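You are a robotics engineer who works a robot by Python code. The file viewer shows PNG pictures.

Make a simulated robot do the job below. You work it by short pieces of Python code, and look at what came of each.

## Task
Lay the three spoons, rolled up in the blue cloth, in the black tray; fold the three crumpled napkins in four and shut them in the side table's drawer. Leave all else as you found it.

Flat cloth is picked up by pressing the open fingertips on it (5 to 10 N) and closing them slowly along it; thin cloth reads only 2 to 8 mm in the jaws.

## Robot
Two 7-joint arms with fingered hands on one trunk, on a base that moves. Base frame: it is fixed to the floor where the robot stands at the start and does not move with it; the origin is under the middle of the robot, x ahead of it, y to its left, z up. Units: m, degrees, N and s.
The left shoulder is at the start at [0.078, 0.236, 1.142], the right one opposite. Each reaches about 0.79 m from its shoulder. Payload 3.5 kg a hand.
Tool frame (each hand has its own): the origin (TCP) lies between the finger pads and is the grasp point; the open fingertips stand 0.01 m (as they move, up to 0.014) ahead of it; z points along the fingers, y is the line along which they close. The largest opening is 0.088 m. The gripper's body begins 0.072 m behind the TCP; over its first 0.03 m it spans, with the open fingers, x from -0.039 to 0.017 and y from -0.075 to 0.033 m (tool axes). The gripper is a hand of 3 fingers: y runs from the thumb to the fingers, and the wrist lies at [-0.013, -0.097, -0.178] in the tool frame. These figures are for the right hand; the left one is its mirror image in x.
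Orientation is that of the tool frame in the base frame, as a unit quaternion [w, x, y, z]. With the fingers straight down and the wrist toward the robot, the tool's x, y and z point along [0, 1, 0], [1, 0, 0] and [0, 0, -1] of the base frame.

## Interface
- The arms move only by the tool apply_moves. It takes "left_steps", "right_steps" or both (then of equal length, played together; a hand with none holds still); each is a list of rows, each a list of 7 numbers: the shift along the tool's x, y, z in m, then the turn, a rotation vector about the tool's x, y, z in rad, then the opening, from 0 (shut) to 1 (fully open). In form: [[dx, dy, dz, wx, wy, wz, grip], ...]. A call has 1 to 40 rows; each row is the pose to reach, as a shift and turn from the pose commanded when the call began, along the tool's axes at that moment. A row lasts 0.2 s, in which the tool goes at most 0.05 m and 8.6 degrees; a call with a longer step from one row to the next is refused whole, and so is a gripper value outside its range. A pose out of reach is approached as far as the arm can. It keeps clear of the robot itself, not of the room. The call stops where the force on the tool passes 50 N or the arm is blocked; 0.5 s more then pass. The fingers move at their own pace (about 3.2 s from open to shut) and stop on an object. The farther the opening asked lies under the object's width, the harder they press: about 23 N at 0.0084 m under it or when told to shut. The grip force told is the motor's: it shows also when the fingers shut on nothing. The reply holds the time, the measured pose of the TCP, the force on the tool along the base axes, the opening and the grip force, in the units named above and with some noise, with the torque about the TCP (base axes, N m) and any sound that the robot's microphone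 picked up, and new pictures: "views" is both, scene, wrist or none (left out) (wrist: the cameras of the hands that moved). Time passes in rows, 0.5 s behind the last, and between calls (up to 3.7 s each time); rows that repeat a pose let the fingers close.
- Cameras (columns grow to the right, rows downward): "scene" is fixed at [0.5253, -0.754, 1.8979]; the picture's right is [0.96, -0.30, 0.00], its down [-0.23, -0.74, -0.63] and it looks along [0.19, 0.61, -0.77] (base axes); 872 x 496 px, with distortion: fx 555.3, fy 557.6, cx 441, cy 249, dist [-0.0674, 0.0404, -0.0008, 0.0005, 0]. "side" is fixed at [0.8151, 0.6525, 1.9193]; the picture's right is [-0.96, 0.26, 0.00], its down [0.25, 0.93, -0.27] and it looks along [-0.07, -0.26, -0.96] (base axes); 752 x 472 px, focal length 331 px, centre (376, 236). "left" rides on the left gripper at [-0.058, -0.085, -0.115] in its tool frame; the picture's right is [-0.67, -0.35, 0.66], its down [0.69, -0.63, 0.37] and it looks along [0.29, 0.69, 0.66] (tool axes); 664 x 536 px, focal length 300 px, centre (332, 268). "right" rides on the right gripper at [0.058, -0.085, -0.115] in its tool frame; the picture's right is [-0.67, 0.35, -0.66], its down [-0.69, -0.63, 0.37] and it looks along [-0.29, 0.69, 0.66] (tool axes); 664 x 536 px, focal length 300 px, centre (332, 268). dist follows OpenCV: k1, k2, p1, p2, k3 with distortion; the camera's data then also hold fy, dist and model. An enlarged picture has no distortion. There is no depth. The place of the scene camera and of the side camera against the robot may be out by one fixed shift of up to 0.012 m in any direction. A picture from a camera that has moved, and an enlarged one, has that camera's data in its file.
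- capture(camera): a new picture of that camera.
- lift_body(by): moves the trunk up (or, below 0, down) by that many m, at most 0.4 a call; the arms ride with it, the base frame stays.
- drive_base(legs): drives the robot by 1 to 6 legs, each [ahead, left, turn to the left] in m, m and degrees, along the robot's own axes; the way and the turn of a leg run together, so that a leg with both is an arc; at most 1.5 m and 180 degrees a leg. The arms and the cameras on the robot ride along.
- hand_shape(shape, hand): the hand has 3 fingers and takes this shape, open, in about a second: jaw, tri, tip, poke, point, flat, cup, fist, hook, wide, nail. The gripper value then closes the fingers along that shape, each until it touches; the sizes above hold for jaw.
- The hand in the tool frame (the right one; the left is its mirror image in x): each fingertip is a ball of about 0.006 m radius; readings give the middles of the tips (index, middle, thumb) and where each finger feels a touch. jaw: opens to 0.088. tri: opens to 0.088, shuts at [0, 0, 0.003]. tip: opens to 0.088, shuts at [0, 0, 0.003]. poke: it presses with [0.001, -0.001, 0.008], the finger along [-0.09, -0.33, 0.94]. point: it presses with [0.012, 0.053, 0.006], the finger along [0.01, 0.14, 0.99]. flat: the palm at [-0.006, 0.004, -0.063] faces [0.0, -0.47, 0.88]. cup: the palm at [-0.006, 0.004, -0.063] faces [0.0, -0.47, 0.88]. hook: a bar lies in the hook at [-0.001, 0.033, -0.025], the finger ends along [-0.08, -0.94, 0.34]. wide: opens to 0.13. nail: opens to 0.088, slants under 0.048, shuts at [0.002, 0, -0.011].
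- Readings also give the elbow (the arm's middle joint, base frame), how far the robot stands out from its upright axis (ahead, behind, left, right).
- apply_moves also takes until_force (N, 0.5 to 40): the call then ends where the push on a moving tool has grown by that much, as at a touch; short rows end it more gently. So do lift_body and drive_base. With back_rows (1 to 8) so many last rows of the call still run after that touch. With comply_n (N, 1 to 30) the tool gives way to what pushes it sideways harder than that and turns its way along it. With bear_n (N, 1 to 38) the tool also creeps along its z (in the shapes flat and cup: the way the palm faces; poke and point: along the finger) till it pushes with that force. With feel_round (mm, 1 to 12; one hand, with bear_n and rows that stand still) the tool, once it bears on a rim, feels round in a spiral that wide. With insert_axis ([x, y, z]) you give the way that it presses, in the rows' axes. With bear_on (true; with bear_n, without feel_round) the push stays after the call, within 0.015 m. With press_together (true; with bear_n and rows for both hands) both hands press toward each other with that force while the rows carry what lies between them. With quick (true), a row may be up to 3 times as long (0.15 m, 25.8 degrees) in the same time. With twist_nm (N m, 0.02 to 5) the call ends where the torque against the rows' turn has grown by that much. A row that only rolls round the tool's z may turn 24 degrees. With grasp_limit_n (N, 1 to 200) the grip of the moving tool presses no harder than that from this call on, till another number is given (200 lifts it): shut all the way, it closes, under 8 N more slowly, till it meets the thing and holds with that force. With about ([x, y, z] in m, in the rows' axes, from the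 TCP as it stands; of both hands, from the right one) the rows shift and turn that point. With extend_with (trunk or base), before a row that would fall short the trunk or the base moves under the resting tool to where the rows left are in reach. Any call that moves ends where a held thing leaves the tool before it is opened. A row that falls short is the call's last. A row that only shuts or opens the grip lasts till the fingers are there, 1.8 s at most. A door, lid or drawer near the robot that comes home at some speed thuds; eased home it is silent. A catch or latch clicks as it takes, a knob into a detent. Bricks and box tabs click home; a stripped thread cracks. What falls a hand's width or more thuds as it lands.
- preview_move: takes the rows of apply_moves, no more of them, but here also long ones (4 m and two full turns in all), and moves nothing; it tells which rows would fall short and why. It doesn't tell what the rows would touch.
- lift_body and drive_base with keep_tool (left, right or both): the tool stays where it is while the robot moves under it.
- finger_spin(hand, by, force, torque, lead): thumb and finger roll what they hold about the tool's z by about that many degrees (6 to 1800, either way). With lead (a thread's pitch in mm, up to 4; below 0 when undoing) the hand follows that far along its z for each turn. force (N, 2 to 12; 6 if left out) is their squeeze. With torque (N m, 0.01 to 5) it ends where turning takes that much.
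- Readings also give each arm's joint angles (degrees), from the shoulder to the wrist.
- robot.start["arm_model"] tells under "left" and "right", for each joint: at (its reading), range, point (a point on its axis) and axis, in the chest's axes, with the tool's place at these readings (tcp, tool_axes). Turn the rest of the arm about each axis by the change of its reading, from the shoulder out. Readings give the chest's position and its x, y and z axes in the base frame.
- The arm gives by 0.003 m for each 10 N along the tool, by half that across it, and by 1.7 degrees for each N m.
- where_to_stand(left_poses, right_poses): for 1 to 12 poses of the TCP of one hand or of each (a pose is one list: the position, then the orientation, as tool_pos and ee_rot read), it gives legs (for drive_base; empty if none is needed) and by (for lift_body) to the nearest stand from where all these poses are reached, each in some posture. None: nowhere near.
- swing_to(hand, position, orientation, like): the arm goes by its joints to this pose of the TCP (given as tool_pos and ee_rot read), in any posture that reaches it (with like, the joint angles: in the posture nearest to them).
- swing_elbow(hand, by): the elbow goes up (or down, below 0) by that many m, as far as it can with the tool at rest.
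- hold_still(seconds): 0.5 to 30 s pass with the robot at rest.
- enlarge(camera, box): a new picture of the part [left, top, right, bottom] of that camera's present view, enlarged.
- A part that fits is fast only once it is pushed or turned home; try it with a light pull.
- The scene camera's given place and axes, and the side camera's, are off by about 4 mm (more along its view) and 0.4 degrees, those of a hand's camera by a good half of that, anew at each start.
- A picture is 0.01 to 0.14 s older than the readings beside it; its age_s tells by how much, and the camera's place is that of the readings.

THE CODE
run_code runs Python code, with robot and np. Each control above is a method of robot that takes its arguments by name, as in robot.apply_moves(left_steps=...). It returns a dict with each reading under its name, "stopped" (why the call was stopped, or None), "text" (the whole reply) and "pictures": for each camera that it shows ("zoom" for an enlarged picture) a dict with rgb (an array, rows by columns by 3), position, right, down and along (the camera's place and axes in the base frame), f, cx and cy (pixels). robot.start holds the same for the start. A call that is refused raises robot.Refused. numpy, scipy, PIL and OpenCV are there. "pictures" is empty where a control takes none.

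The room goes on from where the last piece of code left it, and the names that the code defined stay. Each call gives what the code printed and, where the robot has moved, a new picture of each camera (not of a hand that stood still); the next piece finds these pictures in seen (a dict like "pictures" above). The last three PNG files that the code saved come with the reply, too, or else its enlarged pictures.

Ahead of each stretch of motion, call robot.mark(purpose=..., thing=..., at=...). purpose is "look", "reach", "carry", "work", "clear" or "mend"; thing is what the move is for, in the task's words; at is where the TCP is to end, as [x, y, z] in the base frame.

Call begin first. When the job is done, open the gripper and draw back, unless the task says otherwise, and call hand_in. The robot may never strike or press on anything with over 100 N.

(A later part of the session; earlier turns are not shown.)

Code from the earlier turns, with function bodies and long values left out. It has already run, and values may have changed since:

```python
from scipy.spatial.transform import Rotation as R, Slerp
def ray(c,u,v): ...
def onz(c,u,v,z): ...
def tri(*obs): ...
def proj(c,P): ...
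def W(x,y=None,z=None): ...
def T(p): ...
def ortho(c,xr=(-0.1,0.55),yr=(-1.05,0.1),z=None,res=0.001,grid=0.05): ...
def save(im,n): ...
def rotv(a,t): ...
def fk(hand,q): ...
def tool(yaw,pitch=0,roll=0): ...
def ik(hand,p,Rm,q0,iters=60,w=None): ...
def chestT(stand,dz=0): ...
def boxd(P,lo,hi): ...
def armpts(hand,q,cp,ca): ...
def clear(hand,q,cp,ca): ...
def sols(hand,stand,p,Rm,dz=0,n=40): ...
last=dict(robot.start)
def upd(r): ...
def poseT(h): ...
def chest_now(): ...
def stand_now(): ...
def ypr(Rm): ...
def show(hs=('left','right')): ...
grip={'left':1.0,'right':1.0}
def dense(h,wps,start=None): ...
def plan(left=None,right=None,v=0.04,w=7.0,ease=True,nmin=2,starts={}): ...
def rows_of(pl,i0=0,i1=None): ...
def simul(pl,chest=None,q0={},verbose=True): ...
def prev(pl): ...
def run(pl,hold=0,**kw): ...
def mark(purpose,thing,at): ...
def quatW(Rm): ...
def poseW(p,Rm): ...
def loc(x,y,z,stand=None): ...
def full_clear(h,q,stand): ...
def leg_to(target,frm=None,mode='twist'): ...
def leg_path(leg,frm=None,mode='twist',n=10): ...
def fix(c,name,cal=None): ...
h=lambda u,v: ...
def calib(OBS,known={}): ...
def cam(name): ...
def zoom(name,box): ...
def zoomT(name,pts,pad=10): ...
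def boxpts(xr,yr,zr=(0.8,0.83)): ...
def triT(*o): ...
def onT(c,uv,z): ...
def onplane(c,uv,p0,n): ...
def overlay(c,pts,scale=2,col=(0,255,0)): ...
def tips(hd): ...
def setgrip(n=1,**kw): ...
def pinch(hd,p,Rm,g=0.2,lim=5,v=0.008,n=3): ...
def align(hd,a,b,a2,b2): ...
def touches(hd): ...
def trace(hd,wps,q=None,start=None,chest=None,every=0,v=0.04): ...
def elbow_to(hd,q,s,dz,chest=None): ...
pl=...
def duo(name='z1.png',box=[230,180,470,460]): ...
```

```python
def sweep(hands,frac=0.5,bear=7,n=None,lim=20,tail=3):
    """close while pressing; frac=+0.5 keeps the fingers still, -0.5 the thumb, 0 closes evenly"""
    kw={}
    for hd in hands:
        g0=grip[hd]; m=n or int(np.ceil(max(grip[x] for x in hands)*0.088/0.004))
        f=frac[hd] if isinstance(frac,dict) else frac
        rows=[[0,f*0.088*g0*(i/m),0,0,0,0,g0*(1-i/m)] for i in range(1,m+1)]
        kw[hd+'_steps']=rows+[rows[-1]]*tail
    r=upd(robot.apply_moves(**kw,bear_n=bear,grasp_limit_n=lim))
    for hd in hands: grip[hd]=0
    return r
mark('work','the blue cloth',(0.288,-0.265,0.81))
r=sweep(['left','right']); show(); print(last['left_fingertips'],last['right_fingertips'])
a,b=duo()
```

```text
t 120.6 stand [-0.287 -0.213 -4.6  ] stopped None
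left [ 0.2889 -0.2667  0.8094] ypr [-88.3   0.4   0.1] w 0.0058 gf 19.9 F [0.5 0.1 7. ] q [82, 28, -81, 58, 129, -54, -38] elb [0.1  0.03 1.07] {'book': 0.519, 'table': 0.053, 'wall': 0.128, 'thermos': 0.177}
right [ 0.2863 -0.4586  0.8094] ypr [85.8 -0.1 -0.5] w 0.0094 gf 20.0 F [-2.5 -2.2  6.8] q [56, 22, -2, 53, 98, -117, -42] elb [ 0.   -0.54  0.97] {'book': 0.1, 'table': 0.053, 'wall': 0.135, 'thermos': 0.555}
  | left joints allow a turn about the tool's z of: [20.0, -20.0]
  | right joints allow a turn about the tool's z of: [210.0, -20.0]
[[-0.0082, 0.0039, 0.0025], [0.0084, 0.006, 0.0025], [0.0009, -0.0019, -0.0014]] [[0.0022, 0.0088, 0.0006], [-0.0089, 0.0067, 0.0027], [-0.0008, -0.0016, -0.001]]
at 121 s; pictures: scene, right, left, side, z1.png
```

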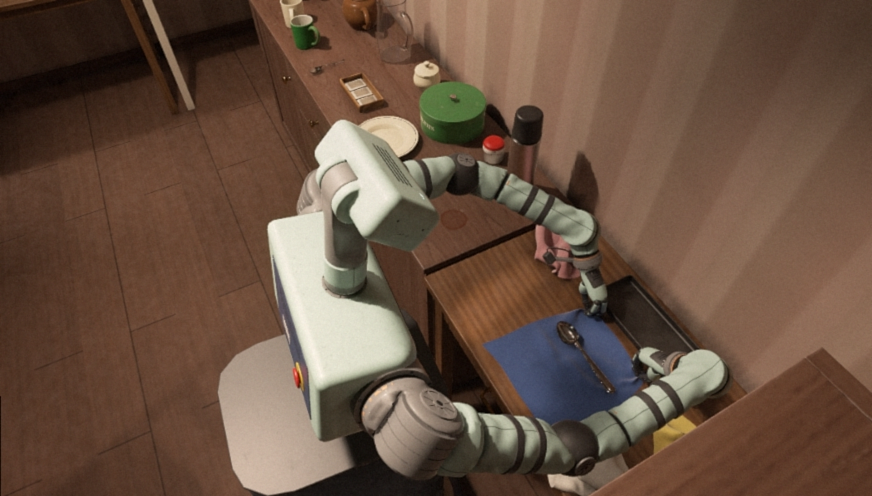

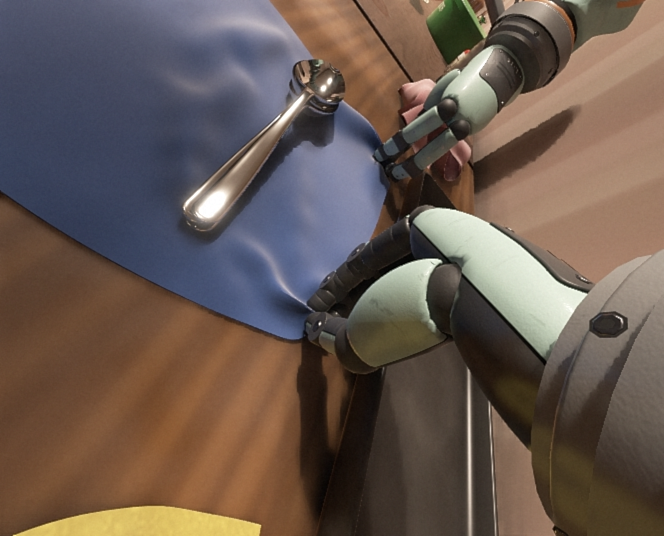

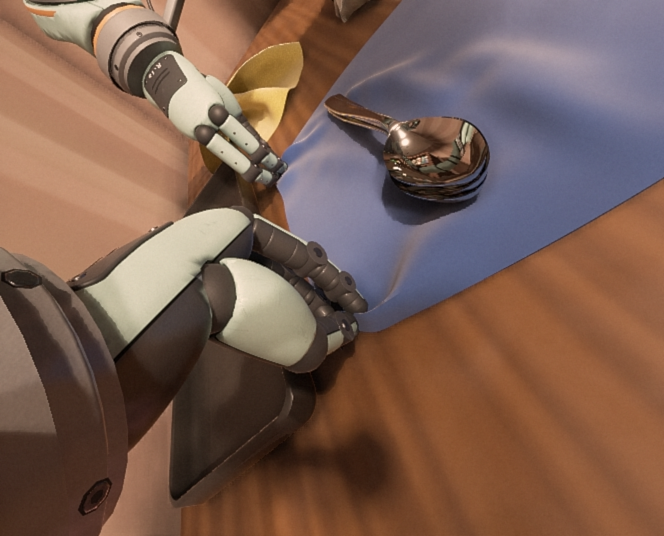

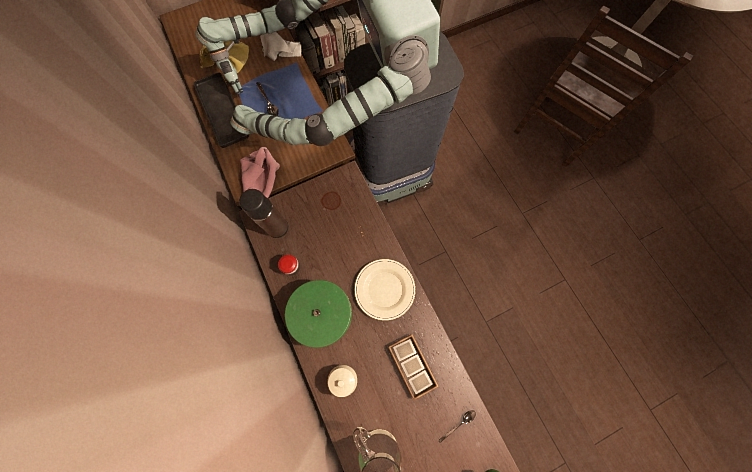

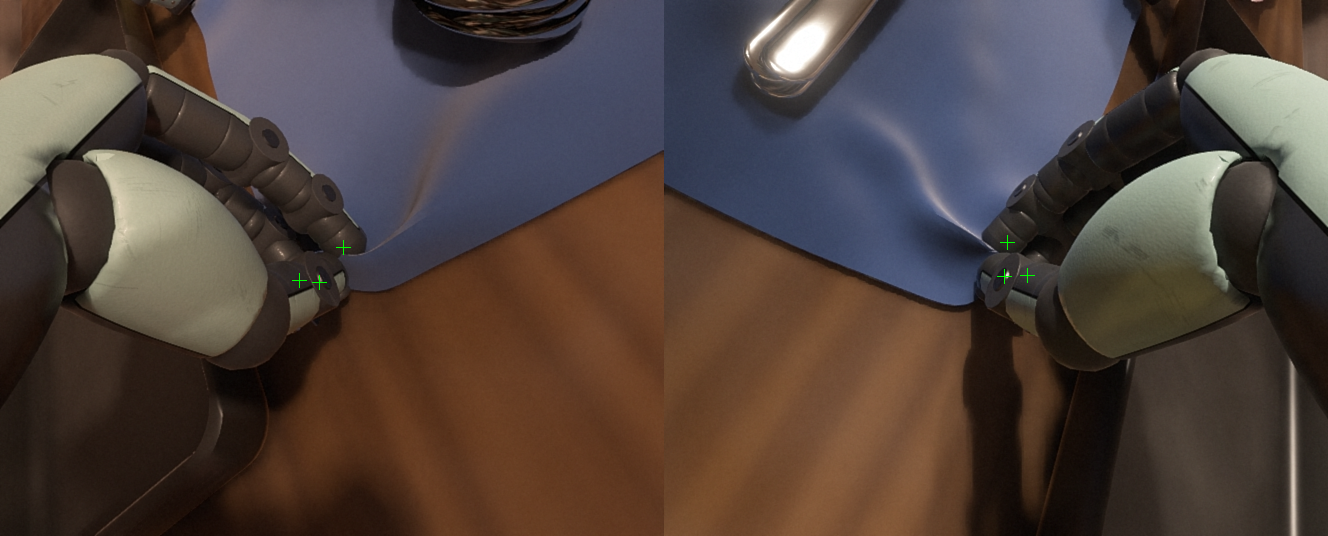

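```python
def tops(xr=(-0.03,0.47),yr=(-0.58,-0.12),z=0.802,res=0.0007,name='z1.png',cams=('scene','side'),zr=(0.8,0.85)):
    out=[zoomT(c,boxpts(xr,yr,zr),pad=2) for c in cams]
    save(np.concatenate([ortho(c,xr,yr,z=z,res=res) for c in out],1),name); return out
o=tops()
```

```text
at 121 s; pictures: z1.png
```

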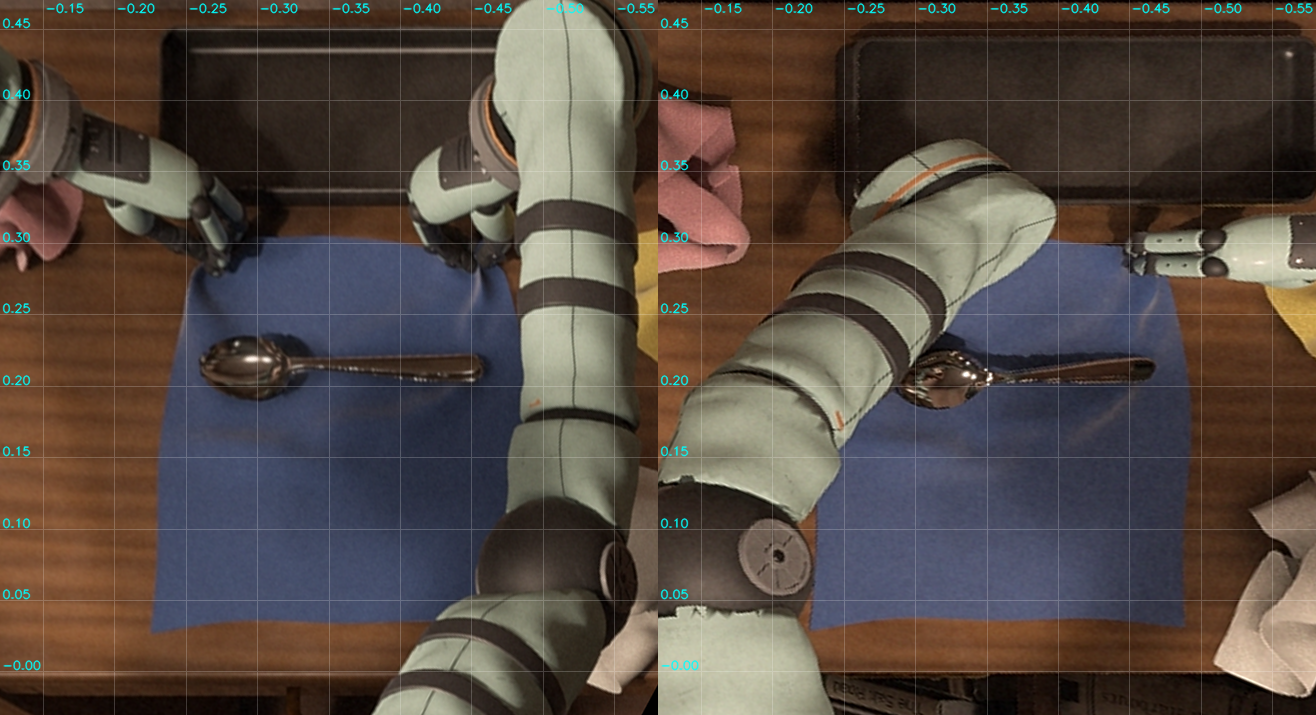

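```python
mark('work','the blue cloth',(0.168,-0.265,0.825))
pl=plan(left=[((0.280,-0.266,0.835),tool(-88),0),((0.250,-0.264,0.864),tool(-88),0),((0.213,-0.262,0.870),tool(-88),0)],
        right=[((0.278,-0.459,0.835),tool(84),0),((0.250,-0.461,0.864),tool(80),0),((0.213,-0.463,0.870),tool(76),0)],v=0.015)
simul(pl); r=run(pl); show()
o=tops(); a,b=duo('z2.png',[150,60,560,500])
```

```text
left rows 9 bad [] {'book': 0.483, 'table': 0.049, 'wall': 0.126, 'thermos': 0.172} q end [ 90.  41. -88.  88. 118. -44. -16.] elb [0.1  0.08 1.13] max dq 5.0
right rows 9 bad [] {'book': 0.044, 'table': 0.05, 'wall': 0.132, 'thermos': 0.556} q end [  42.   30.   -3.   89.  110. -124.  -11.] elb [-0.06 -0.59  0.93] max dq 5.0
t 122.9 stand [-0.287 -0.213 -4.6  ] stopped None
left [ 0.2129 -0.2618  0.8661] ypr [-87.8  -0.6   0.2] w 0.0007 gf 20.1 F [ 0.1 -0.9 -1.9] q [91, 42, -89, 90, 116, -44, -14] elb [0.11 0.08 1.14] {'book': 0.482, 'table': 0.109, 'wall': 0.205, 'thermos': 0.18}
right [ 0.2138 -0.4629  0.8662] ypr [76.3 -0.2  0.2] w 0.005 gf 20.5 F [ 0.2  0.1 -2.9] q [42, 31, -4, 90, 111, -123, -11] elb [-0.06 -0.6   0.93] {'book': 0.039, 'table': 0.081, 'wall': 0.217, 'thermos': 0.574}
  | left joints allow a turn about the tool's z of: [100.0, -10.0]
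  | right joints allow a turn about the tool's z of: [150.0, -90.0]
at 123 s; pictures: scene, right, left, side, z1.png, z2.png
```

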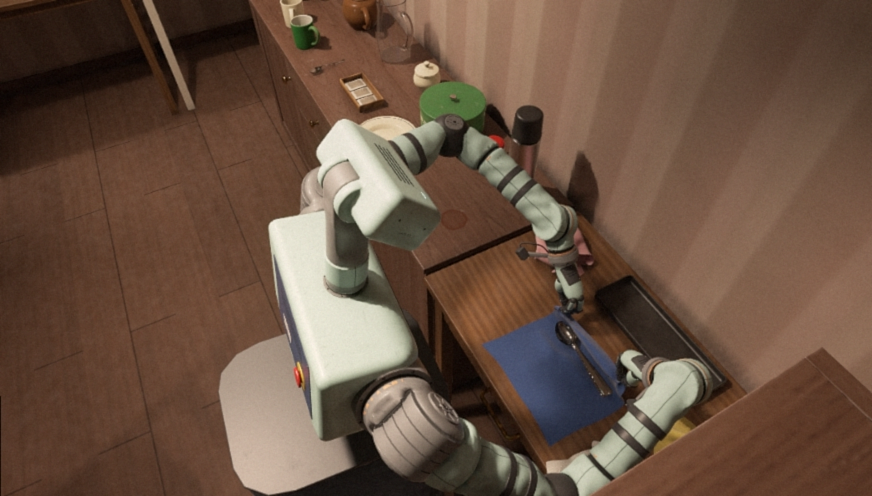

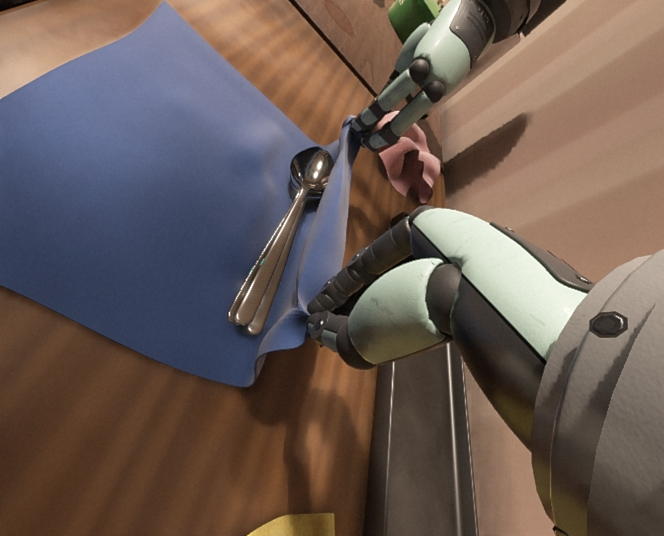

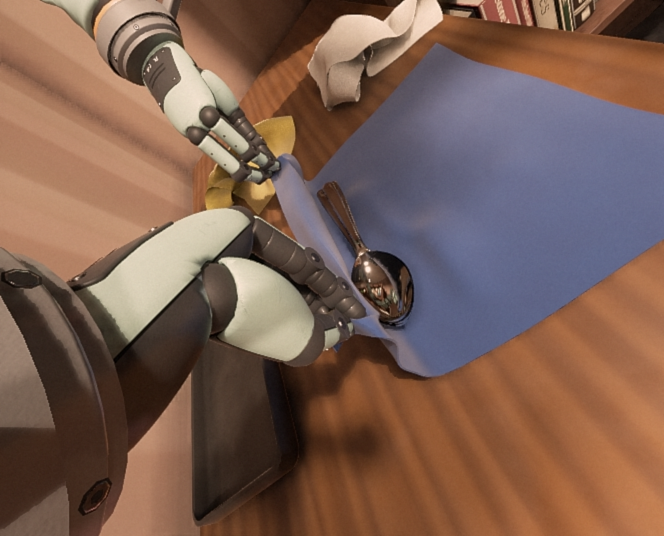

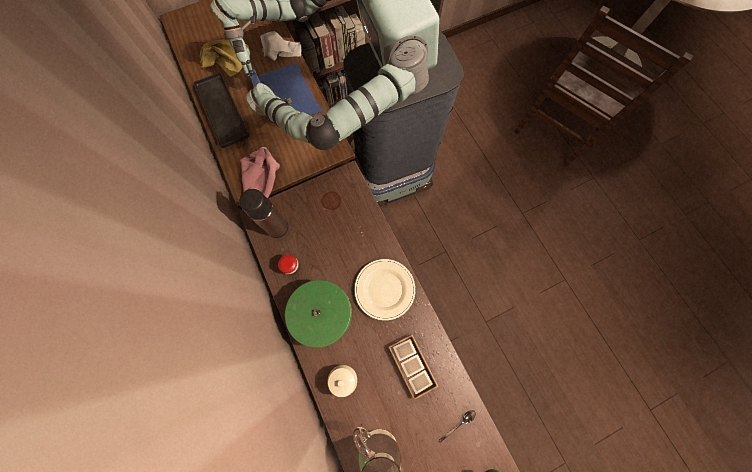

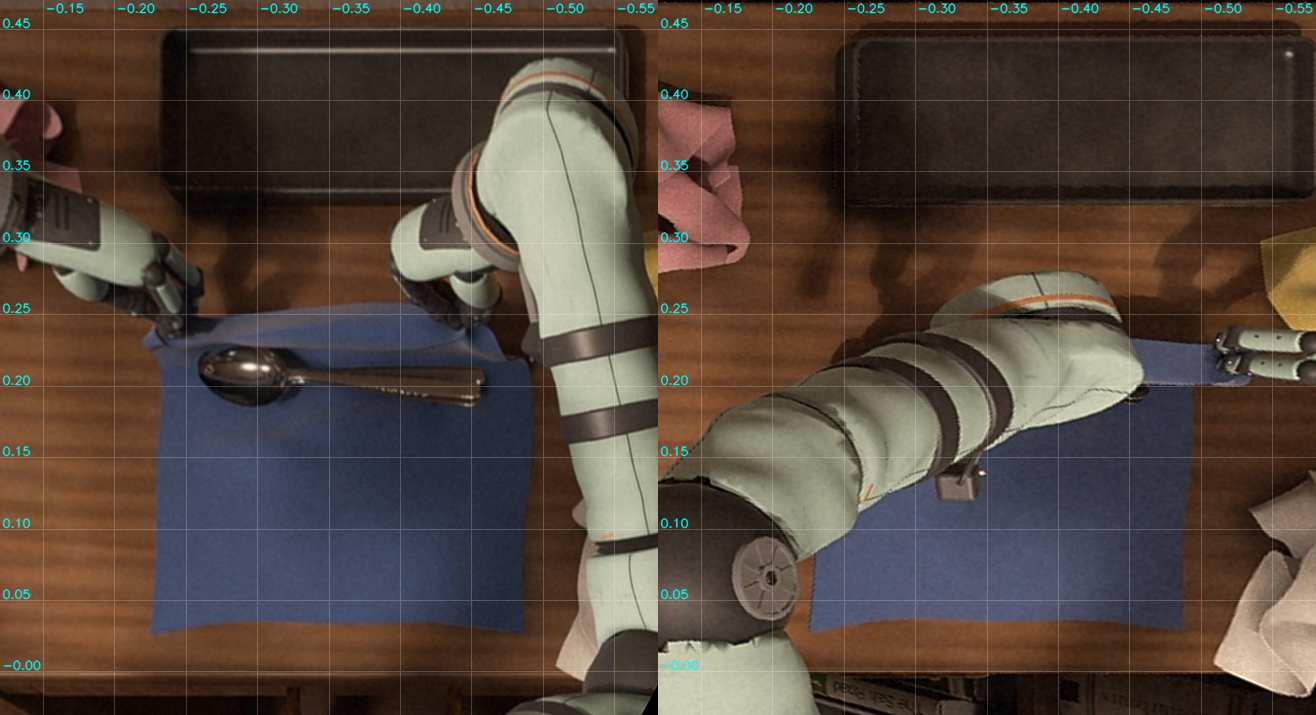

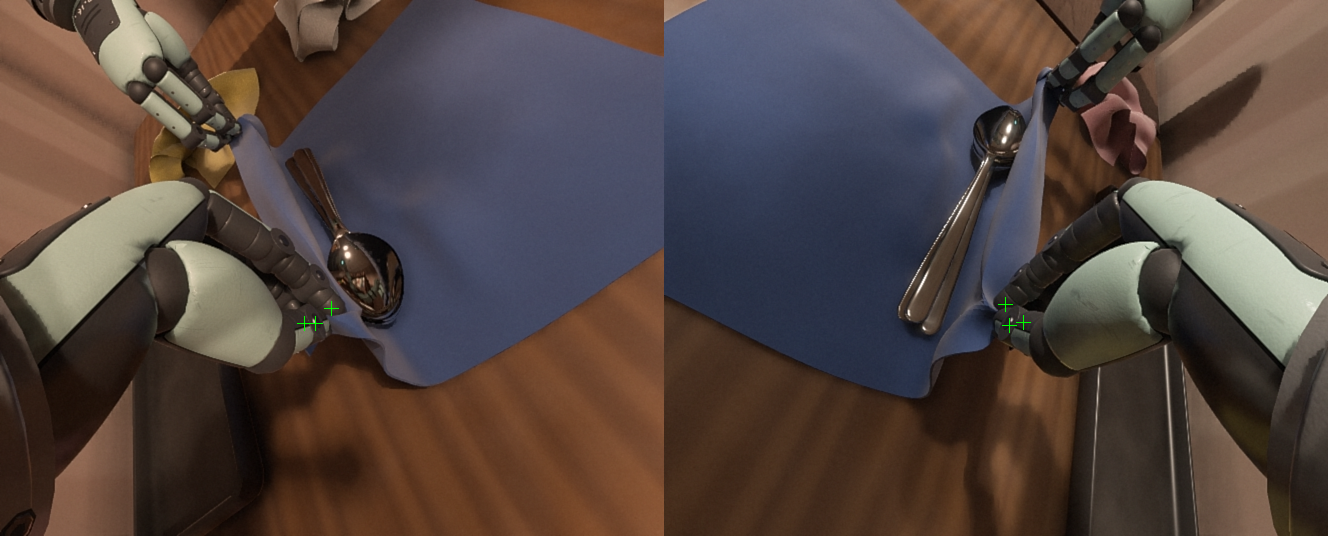

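```python
def lean(a,Rm,axis='y'):
    """lean the hand's top toward the robot (-X) by a deg (axis y), or toward +Y by a (axis x)"""
    return R.from_euler(axis,-a,degrees=True).as_matrix()@Rm
for yw,ln in [(76,0),(60,20),(45,25),(76,30),(30,30)]:
    print(yw,ln); trace('right',[((0.185,-0.463,0.858),lean(ln/2,tool((76+yw)/2)),0),((0.160,-0.463,0.822),lean(ln,tool(yw)),0)])
for yw,ln in [(-88,30),(-88,45)]:
    trace('left',[((0.185,-0.262,0.858),lean(ln/2,tool(-88)),0),((0.162,-0.262,0.826),lean(ln,tool(yw)),0)])
```

```text
76 0
right book 0.032 elbow-table 0.089 bad 0 q [  30.   29.   -2.   99.  107. -120.  -14.] elb [-0.12 -0.6   0.89]
60 20
right book 0.04 elbow-table 0.072 bad 0 q [  15.   15.    9.  116.   80. -101.  -28.] elb [-0.19 -0.54  0.84]
45 25
right book 0.041 elbow-table 0.078 bad 0 q [  9.   8.  10. 121.  67. -88. -28.] elb [-0.22 -0.5   0.83]
76 30
right book 0.041 elbow-table 0.07 bad 0 q [  14.   13.   11.  116.   86. -104.  -48.] elb [-0.19 -0.53  0.84]
30 30
right book 0.041 elbow-table 0.08 bad 0 q [  3.  -0.  10. 124.  55. -73. -28.] elb [-0.25 -0.46  0.83]
left book 0.444 elbow-table 0.18 bad 0 q [ 81.  42. -92. 116.  37. -51.  41.] elb [0.09 0.1  1.09]
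left book 0.438 elbow-table 0.148 bad 0 q [ 74.  40. -92. 119.  20. -64.  46.] elb [0.08 0.11 1.05]
at 123 s; pictures: none, as the robot has not moved
```

```python
pl=plan(left=[((0.186,-0.261,0.860),lean(18,tool(-88)),0),((0.166,-0.260,0.838),lean(30,tool(-88)),0),((0.163,-0.259,0.818),lean(35,tool(-88)),0)],
        right=[((0.186,-0.464,0.858),lean(18,tool(78)),0),((0.164,-0.465,0.836),lean(30,tool(80)),0),((0.158,-0.466,0.815),lean(35,tool(80)),0)],v=0.012,w=5)
simul(pl); prev(pl); r=run(pl); show()
o=tops(); a,b=duo('z2.png',[150,60,560,500])
```

```text
left rows 10 bad [] {'book': 0.445, 'table': 0.041, 'wall': 0.202, 'thermos': 0.18} q end [ 76.  42. -91. 117.  30. -55.  41.] elb [0.09 0.11 1.06] max dq 16.0
right rows 10 bad [] {'book': 0.041, 'table': 0.033, 'wall': 0.213, 'thermos': 0.574} q end [  12.   11.   12.  116.   85. -103.  -58.] elb [-0.2  -0.52  0.84] max dq 8.0
every row is in reach
left fingertips at the last pose, as now bent (base frame): [[0.924, -0.206, 0.813], [0.939, -0.208, 0.82], [0.93, -0.203, 0.82]]
right fingertips at the last pose, as now bent (base frame): [[0.961, -0.399, 0.813], [0.97, -0.4, 0.82], [0.963, -0.408, 0.816]]
t 125.5 stand [-0.287 -0.213 -4.6  ] stopped None
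left [ 0.1621 -0.2592  0.8192] ypr [-88.4   1.2  34.9] w 0.0007 gf 20.1 F [-0.8 -3.8  0.2] q [75, 42, -89, 117, 31, -56, 40] elb [0.08 0.11 1.06] {'book': 0.445, 'table': 0.045, 'wall': 0.328, 'thermos': 0.188}
right [ 0.1566 -0.4656  0.8154] ypr [ 81.4   5.5 -34.5] w 0.005 gf 19.8 F [-0.5 -0.7  0.9] q [12, 13, 11, 117, 85, -100, -57] elb [-0.21 -0.53  0.84] {'book': 0.09, 'table': 0.037, 'wall': 0.337, 'thermos': 0.61}
  | left joints allow a turn about the tool's z of: [50.0, -110.0]
  | right joints allow a turn about the tool's z of: [40.0, -280.0]
at 125 s; pictures: scene, right, left, side, z1.png, z2.png
```

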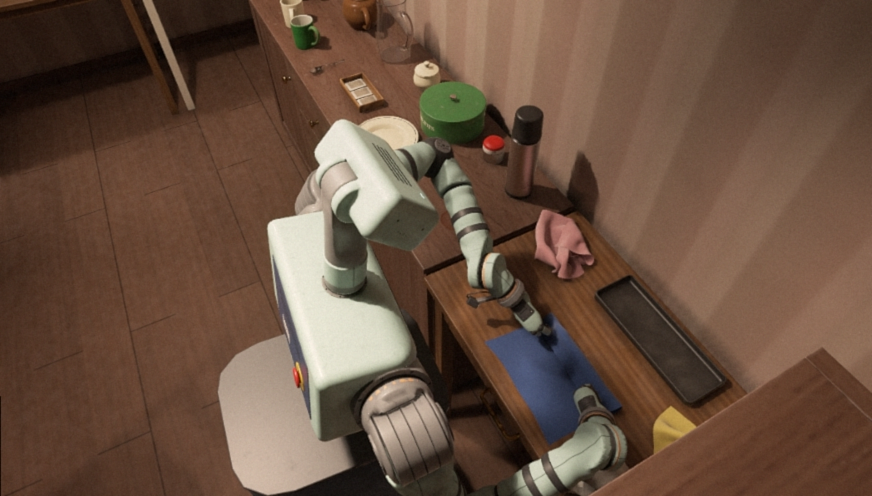

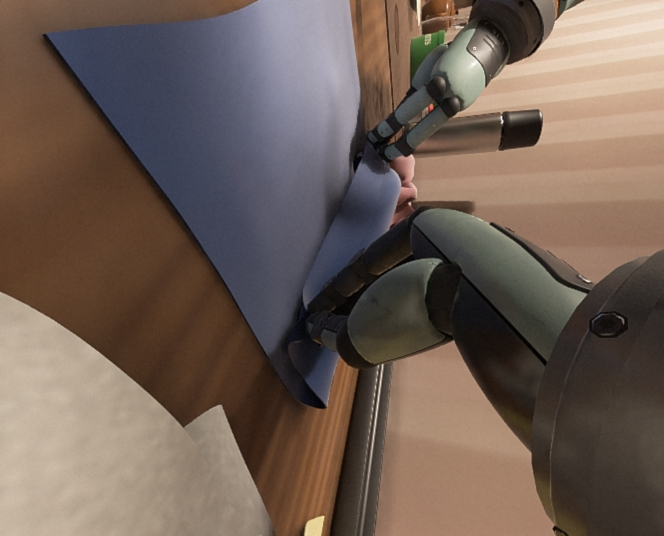

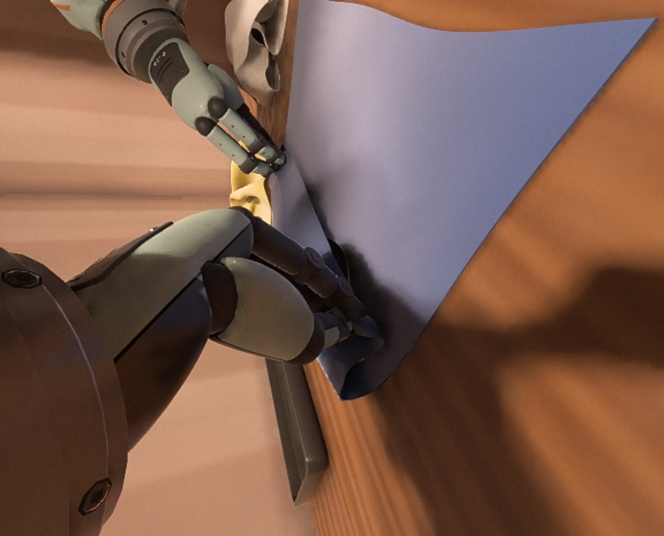

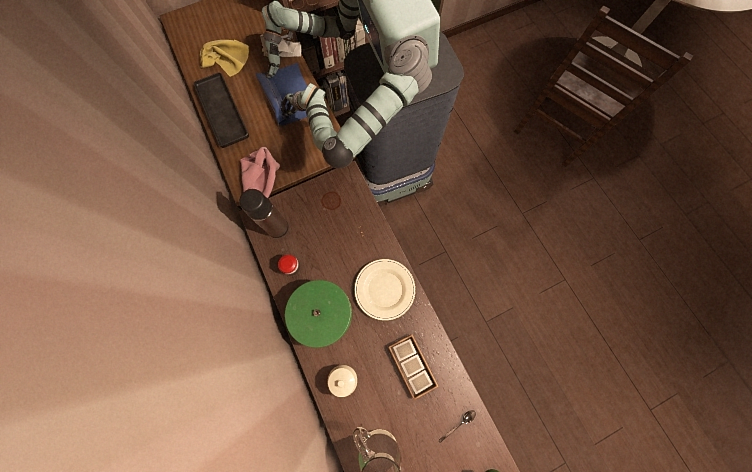

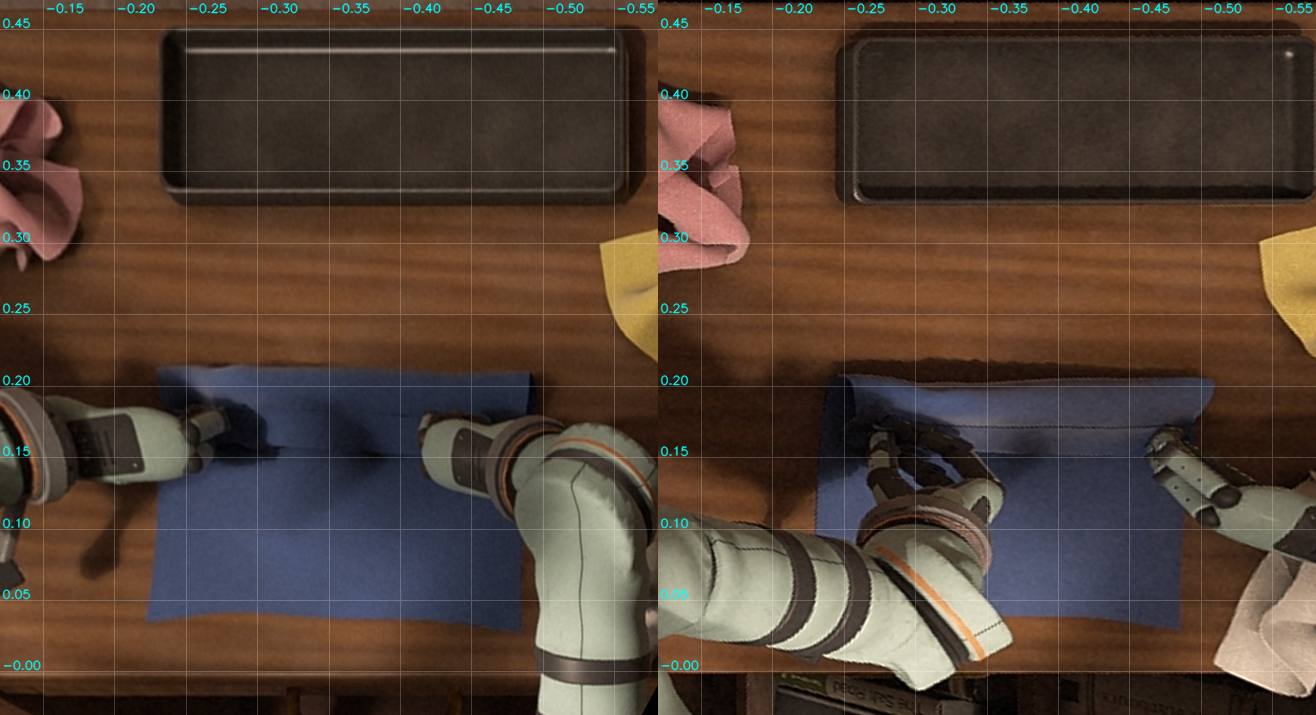

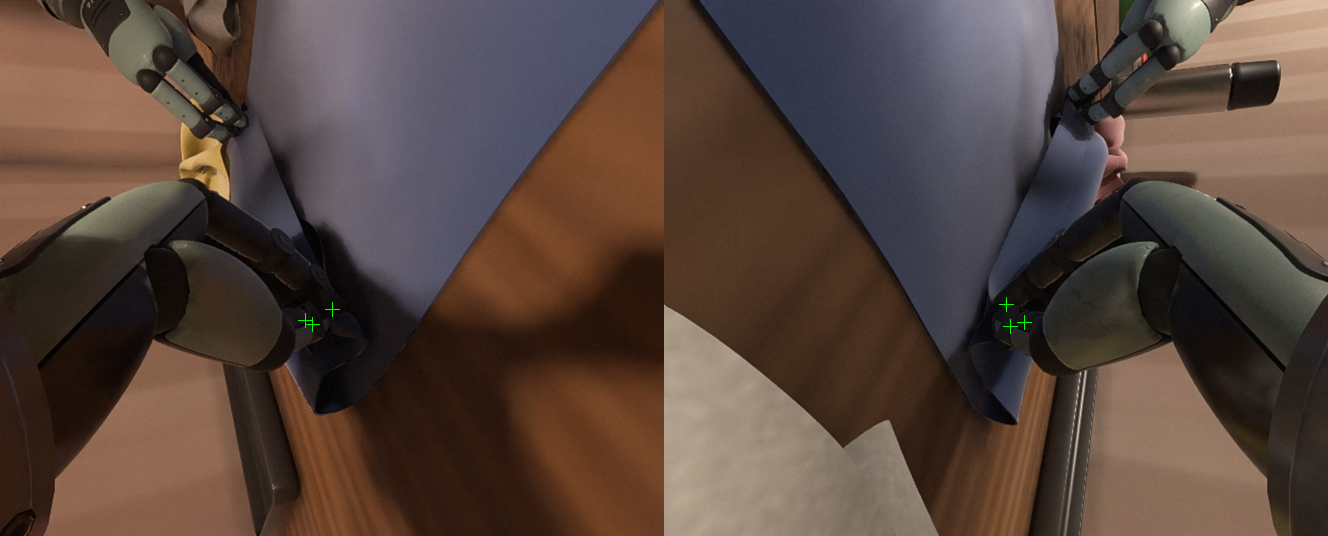

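```python
mark('clear','the blue cloth',(0.12,-0.245,0.85))
pL,RL=poseT('left'); pR,RR=poseT('right')
pl=plan(left=[(pL+[-0.002,0.012,0],RL,0.28),(pL+[-0.022,0.014,0.002],RL,0.36),(pL+[-0.06,0.018,0.035],lean(20,tool(-88)),0.41)],
        right=[(pR+[-0.002,-0.012,0],RR,0.28),(pR+[-0.022,-0.014,0.002],RR,0.36),(pR+[-0.06,-0.005,0.038],lean(20,tool(72)),0.41)],v=[0.0025,0.008,0.02],w=6)
simul(pl); r=run(pl); show()
o=tops(xr=(-0.03,0.30),res=0.0007); a,b=duo('z2.png',[150,60,560,500])
```

```text
left rows 12 bad [] {'book': 0.445, 'table': 0.042, 'wall': 0.325, 'thermos': 0.188} q end [ 82.  48. -89. 127.  50. -54.  41.] elb [0.09 0.13 1.11] max dq 7.0
right rows 12 bad [] {'book': 0.048, 'table': 0.034, 'wall': 0.334, 'thermos': 0.61} q end [  10.   25.    9.  127.   97. -110.  -24.] elb [-0.22 -0.59  0.86] max dq 11.0
t 128.3 stand [-0.287 -0.213 -4.6  ] stopped None
left [ 0.1023 -0.2407  0.853 ] ypr [-88.    1.   20.1] w 0.0342 gf 0.1 F [-1.3 -0.7 -2.8] q [81, 49, -89, 128, 50, -55, 42] elb [0.09 0.13 1.1 ] {'book': 0.453, 'table': 0.089, 'wall': 0.335, 'thermos': 0.191}
right [ 0.0965 -0.4714  0.853 ] ypr [ 73.1   6.3 -19.1] w 0.0356 gf 0.1 F [ 0.3 -2.3 -1.9] q [9, 25, 9, 128, 97, -109, -24] elb [-0.22 -0.59  0.86] {'book': 0.046, 'table': 0.087, 'wall': 0.356, 'thermos': 0.633}
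  | left joints allow a turn about the tool's z of: [280.0, -120.0]
  | right joints allow a turn about the tool's z of: [60.0, -240.0]
at 128 s; pictures: scene, right, left, side, z1.png, z2.png
```

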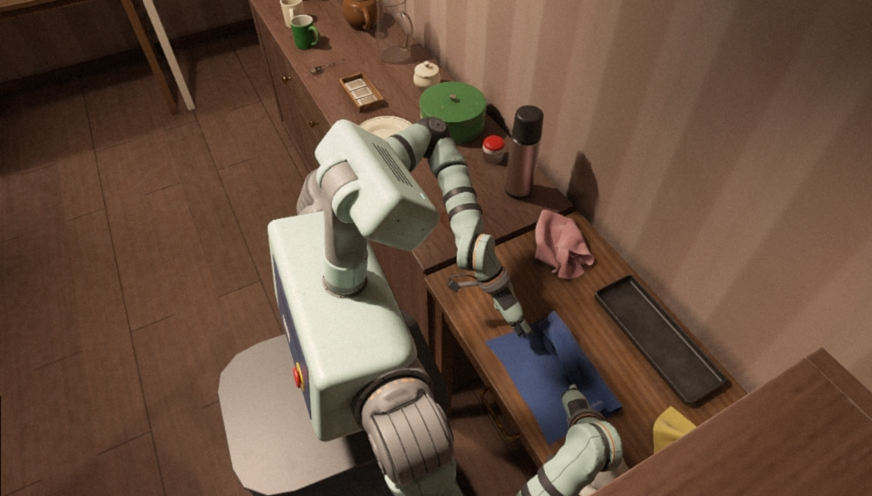

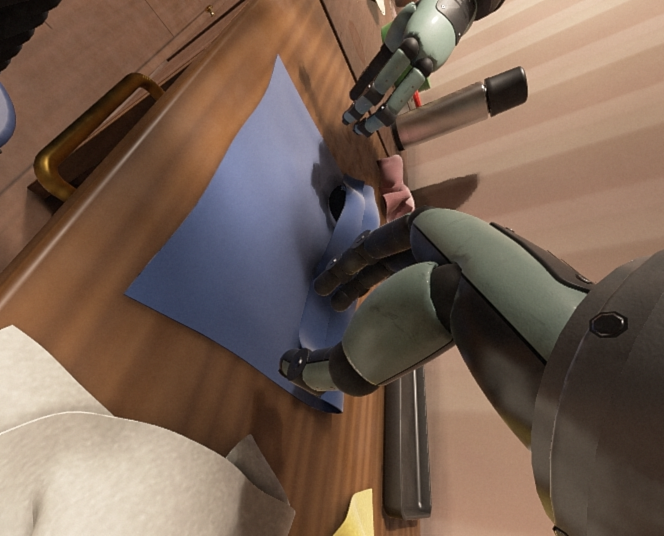

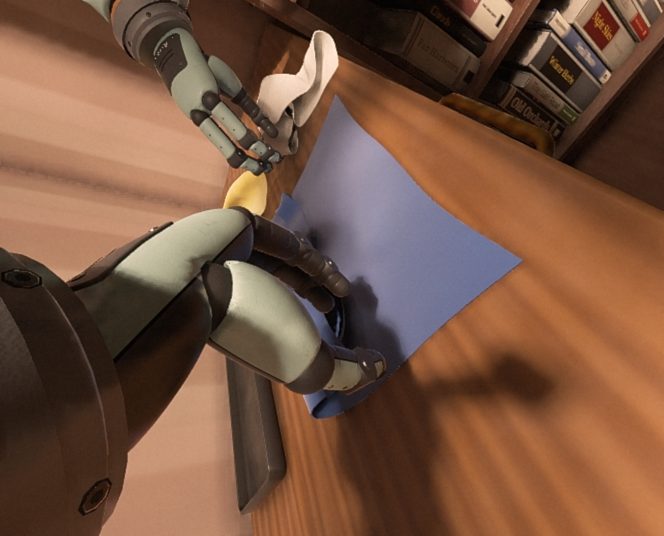

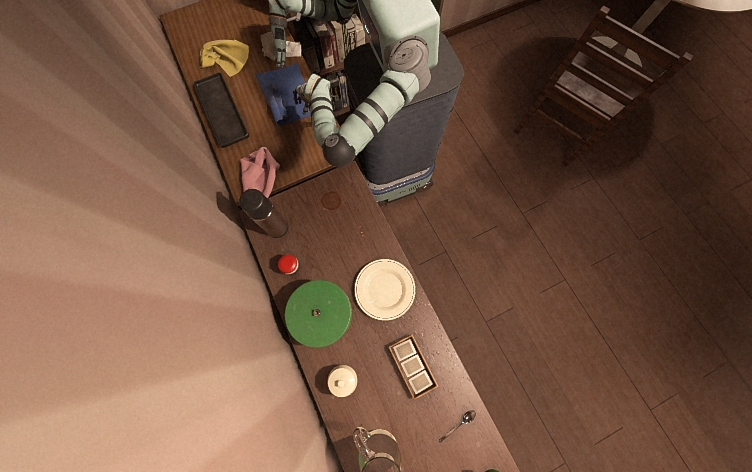

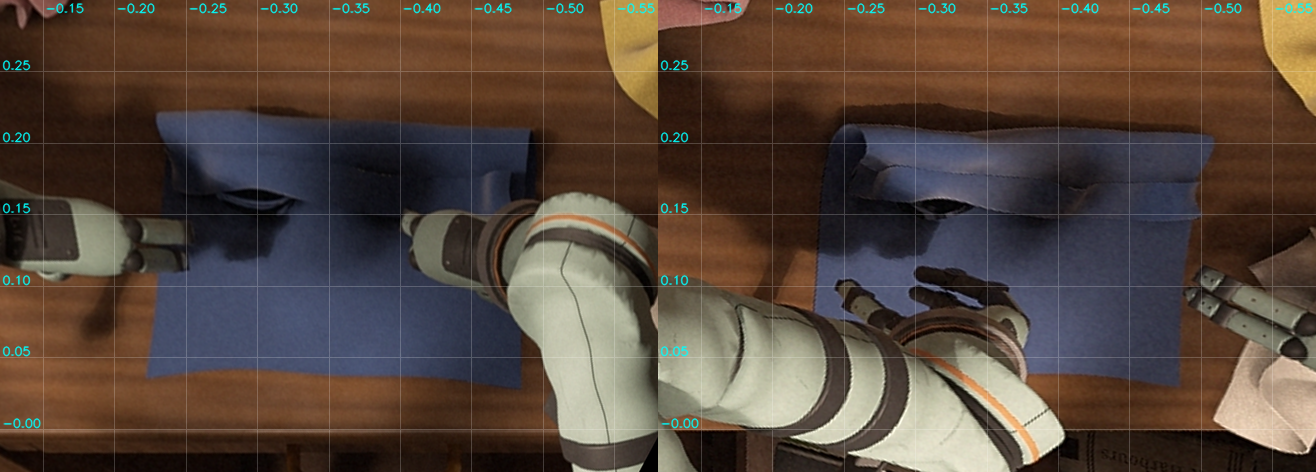

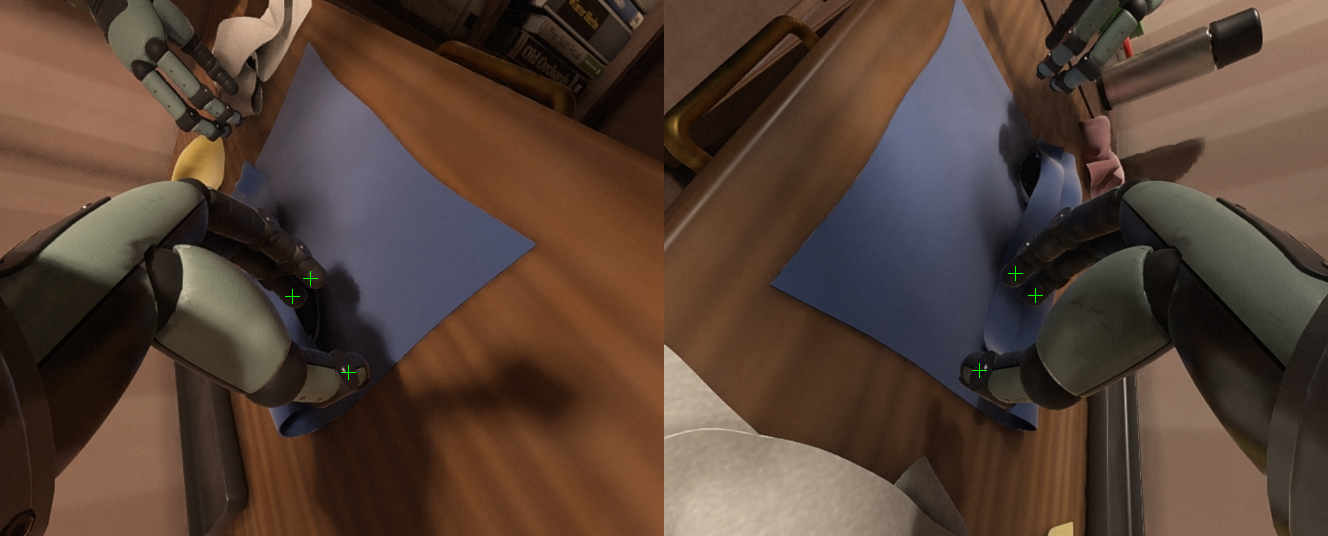

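```python
def bright(im,g=0.7): return (255*(im/255.)**g).astype(np.uint8)
def big(c,s=1.6,pts=[]): return bright(overlay(c,pts,s))
zc2=zoomT('scene',boxpts((0.14,0.22),(-0.22,-0.5),(0.8,0.83)),pad=2); save(big(zc2),'z1.png')
zs2=zoomT('side',boxpts((0.14,0.22),(-0.22,-0.5),(0.8,0.83)),pad=2); save(big(zs2),'z2.png')
a=zoom('left',[270,270,400,430]); b=zoom('right',[290,160,400,260])
save(bright(np.concatenate([a['rgb'],b['rgb']],1),0.6),'z3.png')
```

```text
at 128 s; pictures: z1.png, z2.png, z3.png
```

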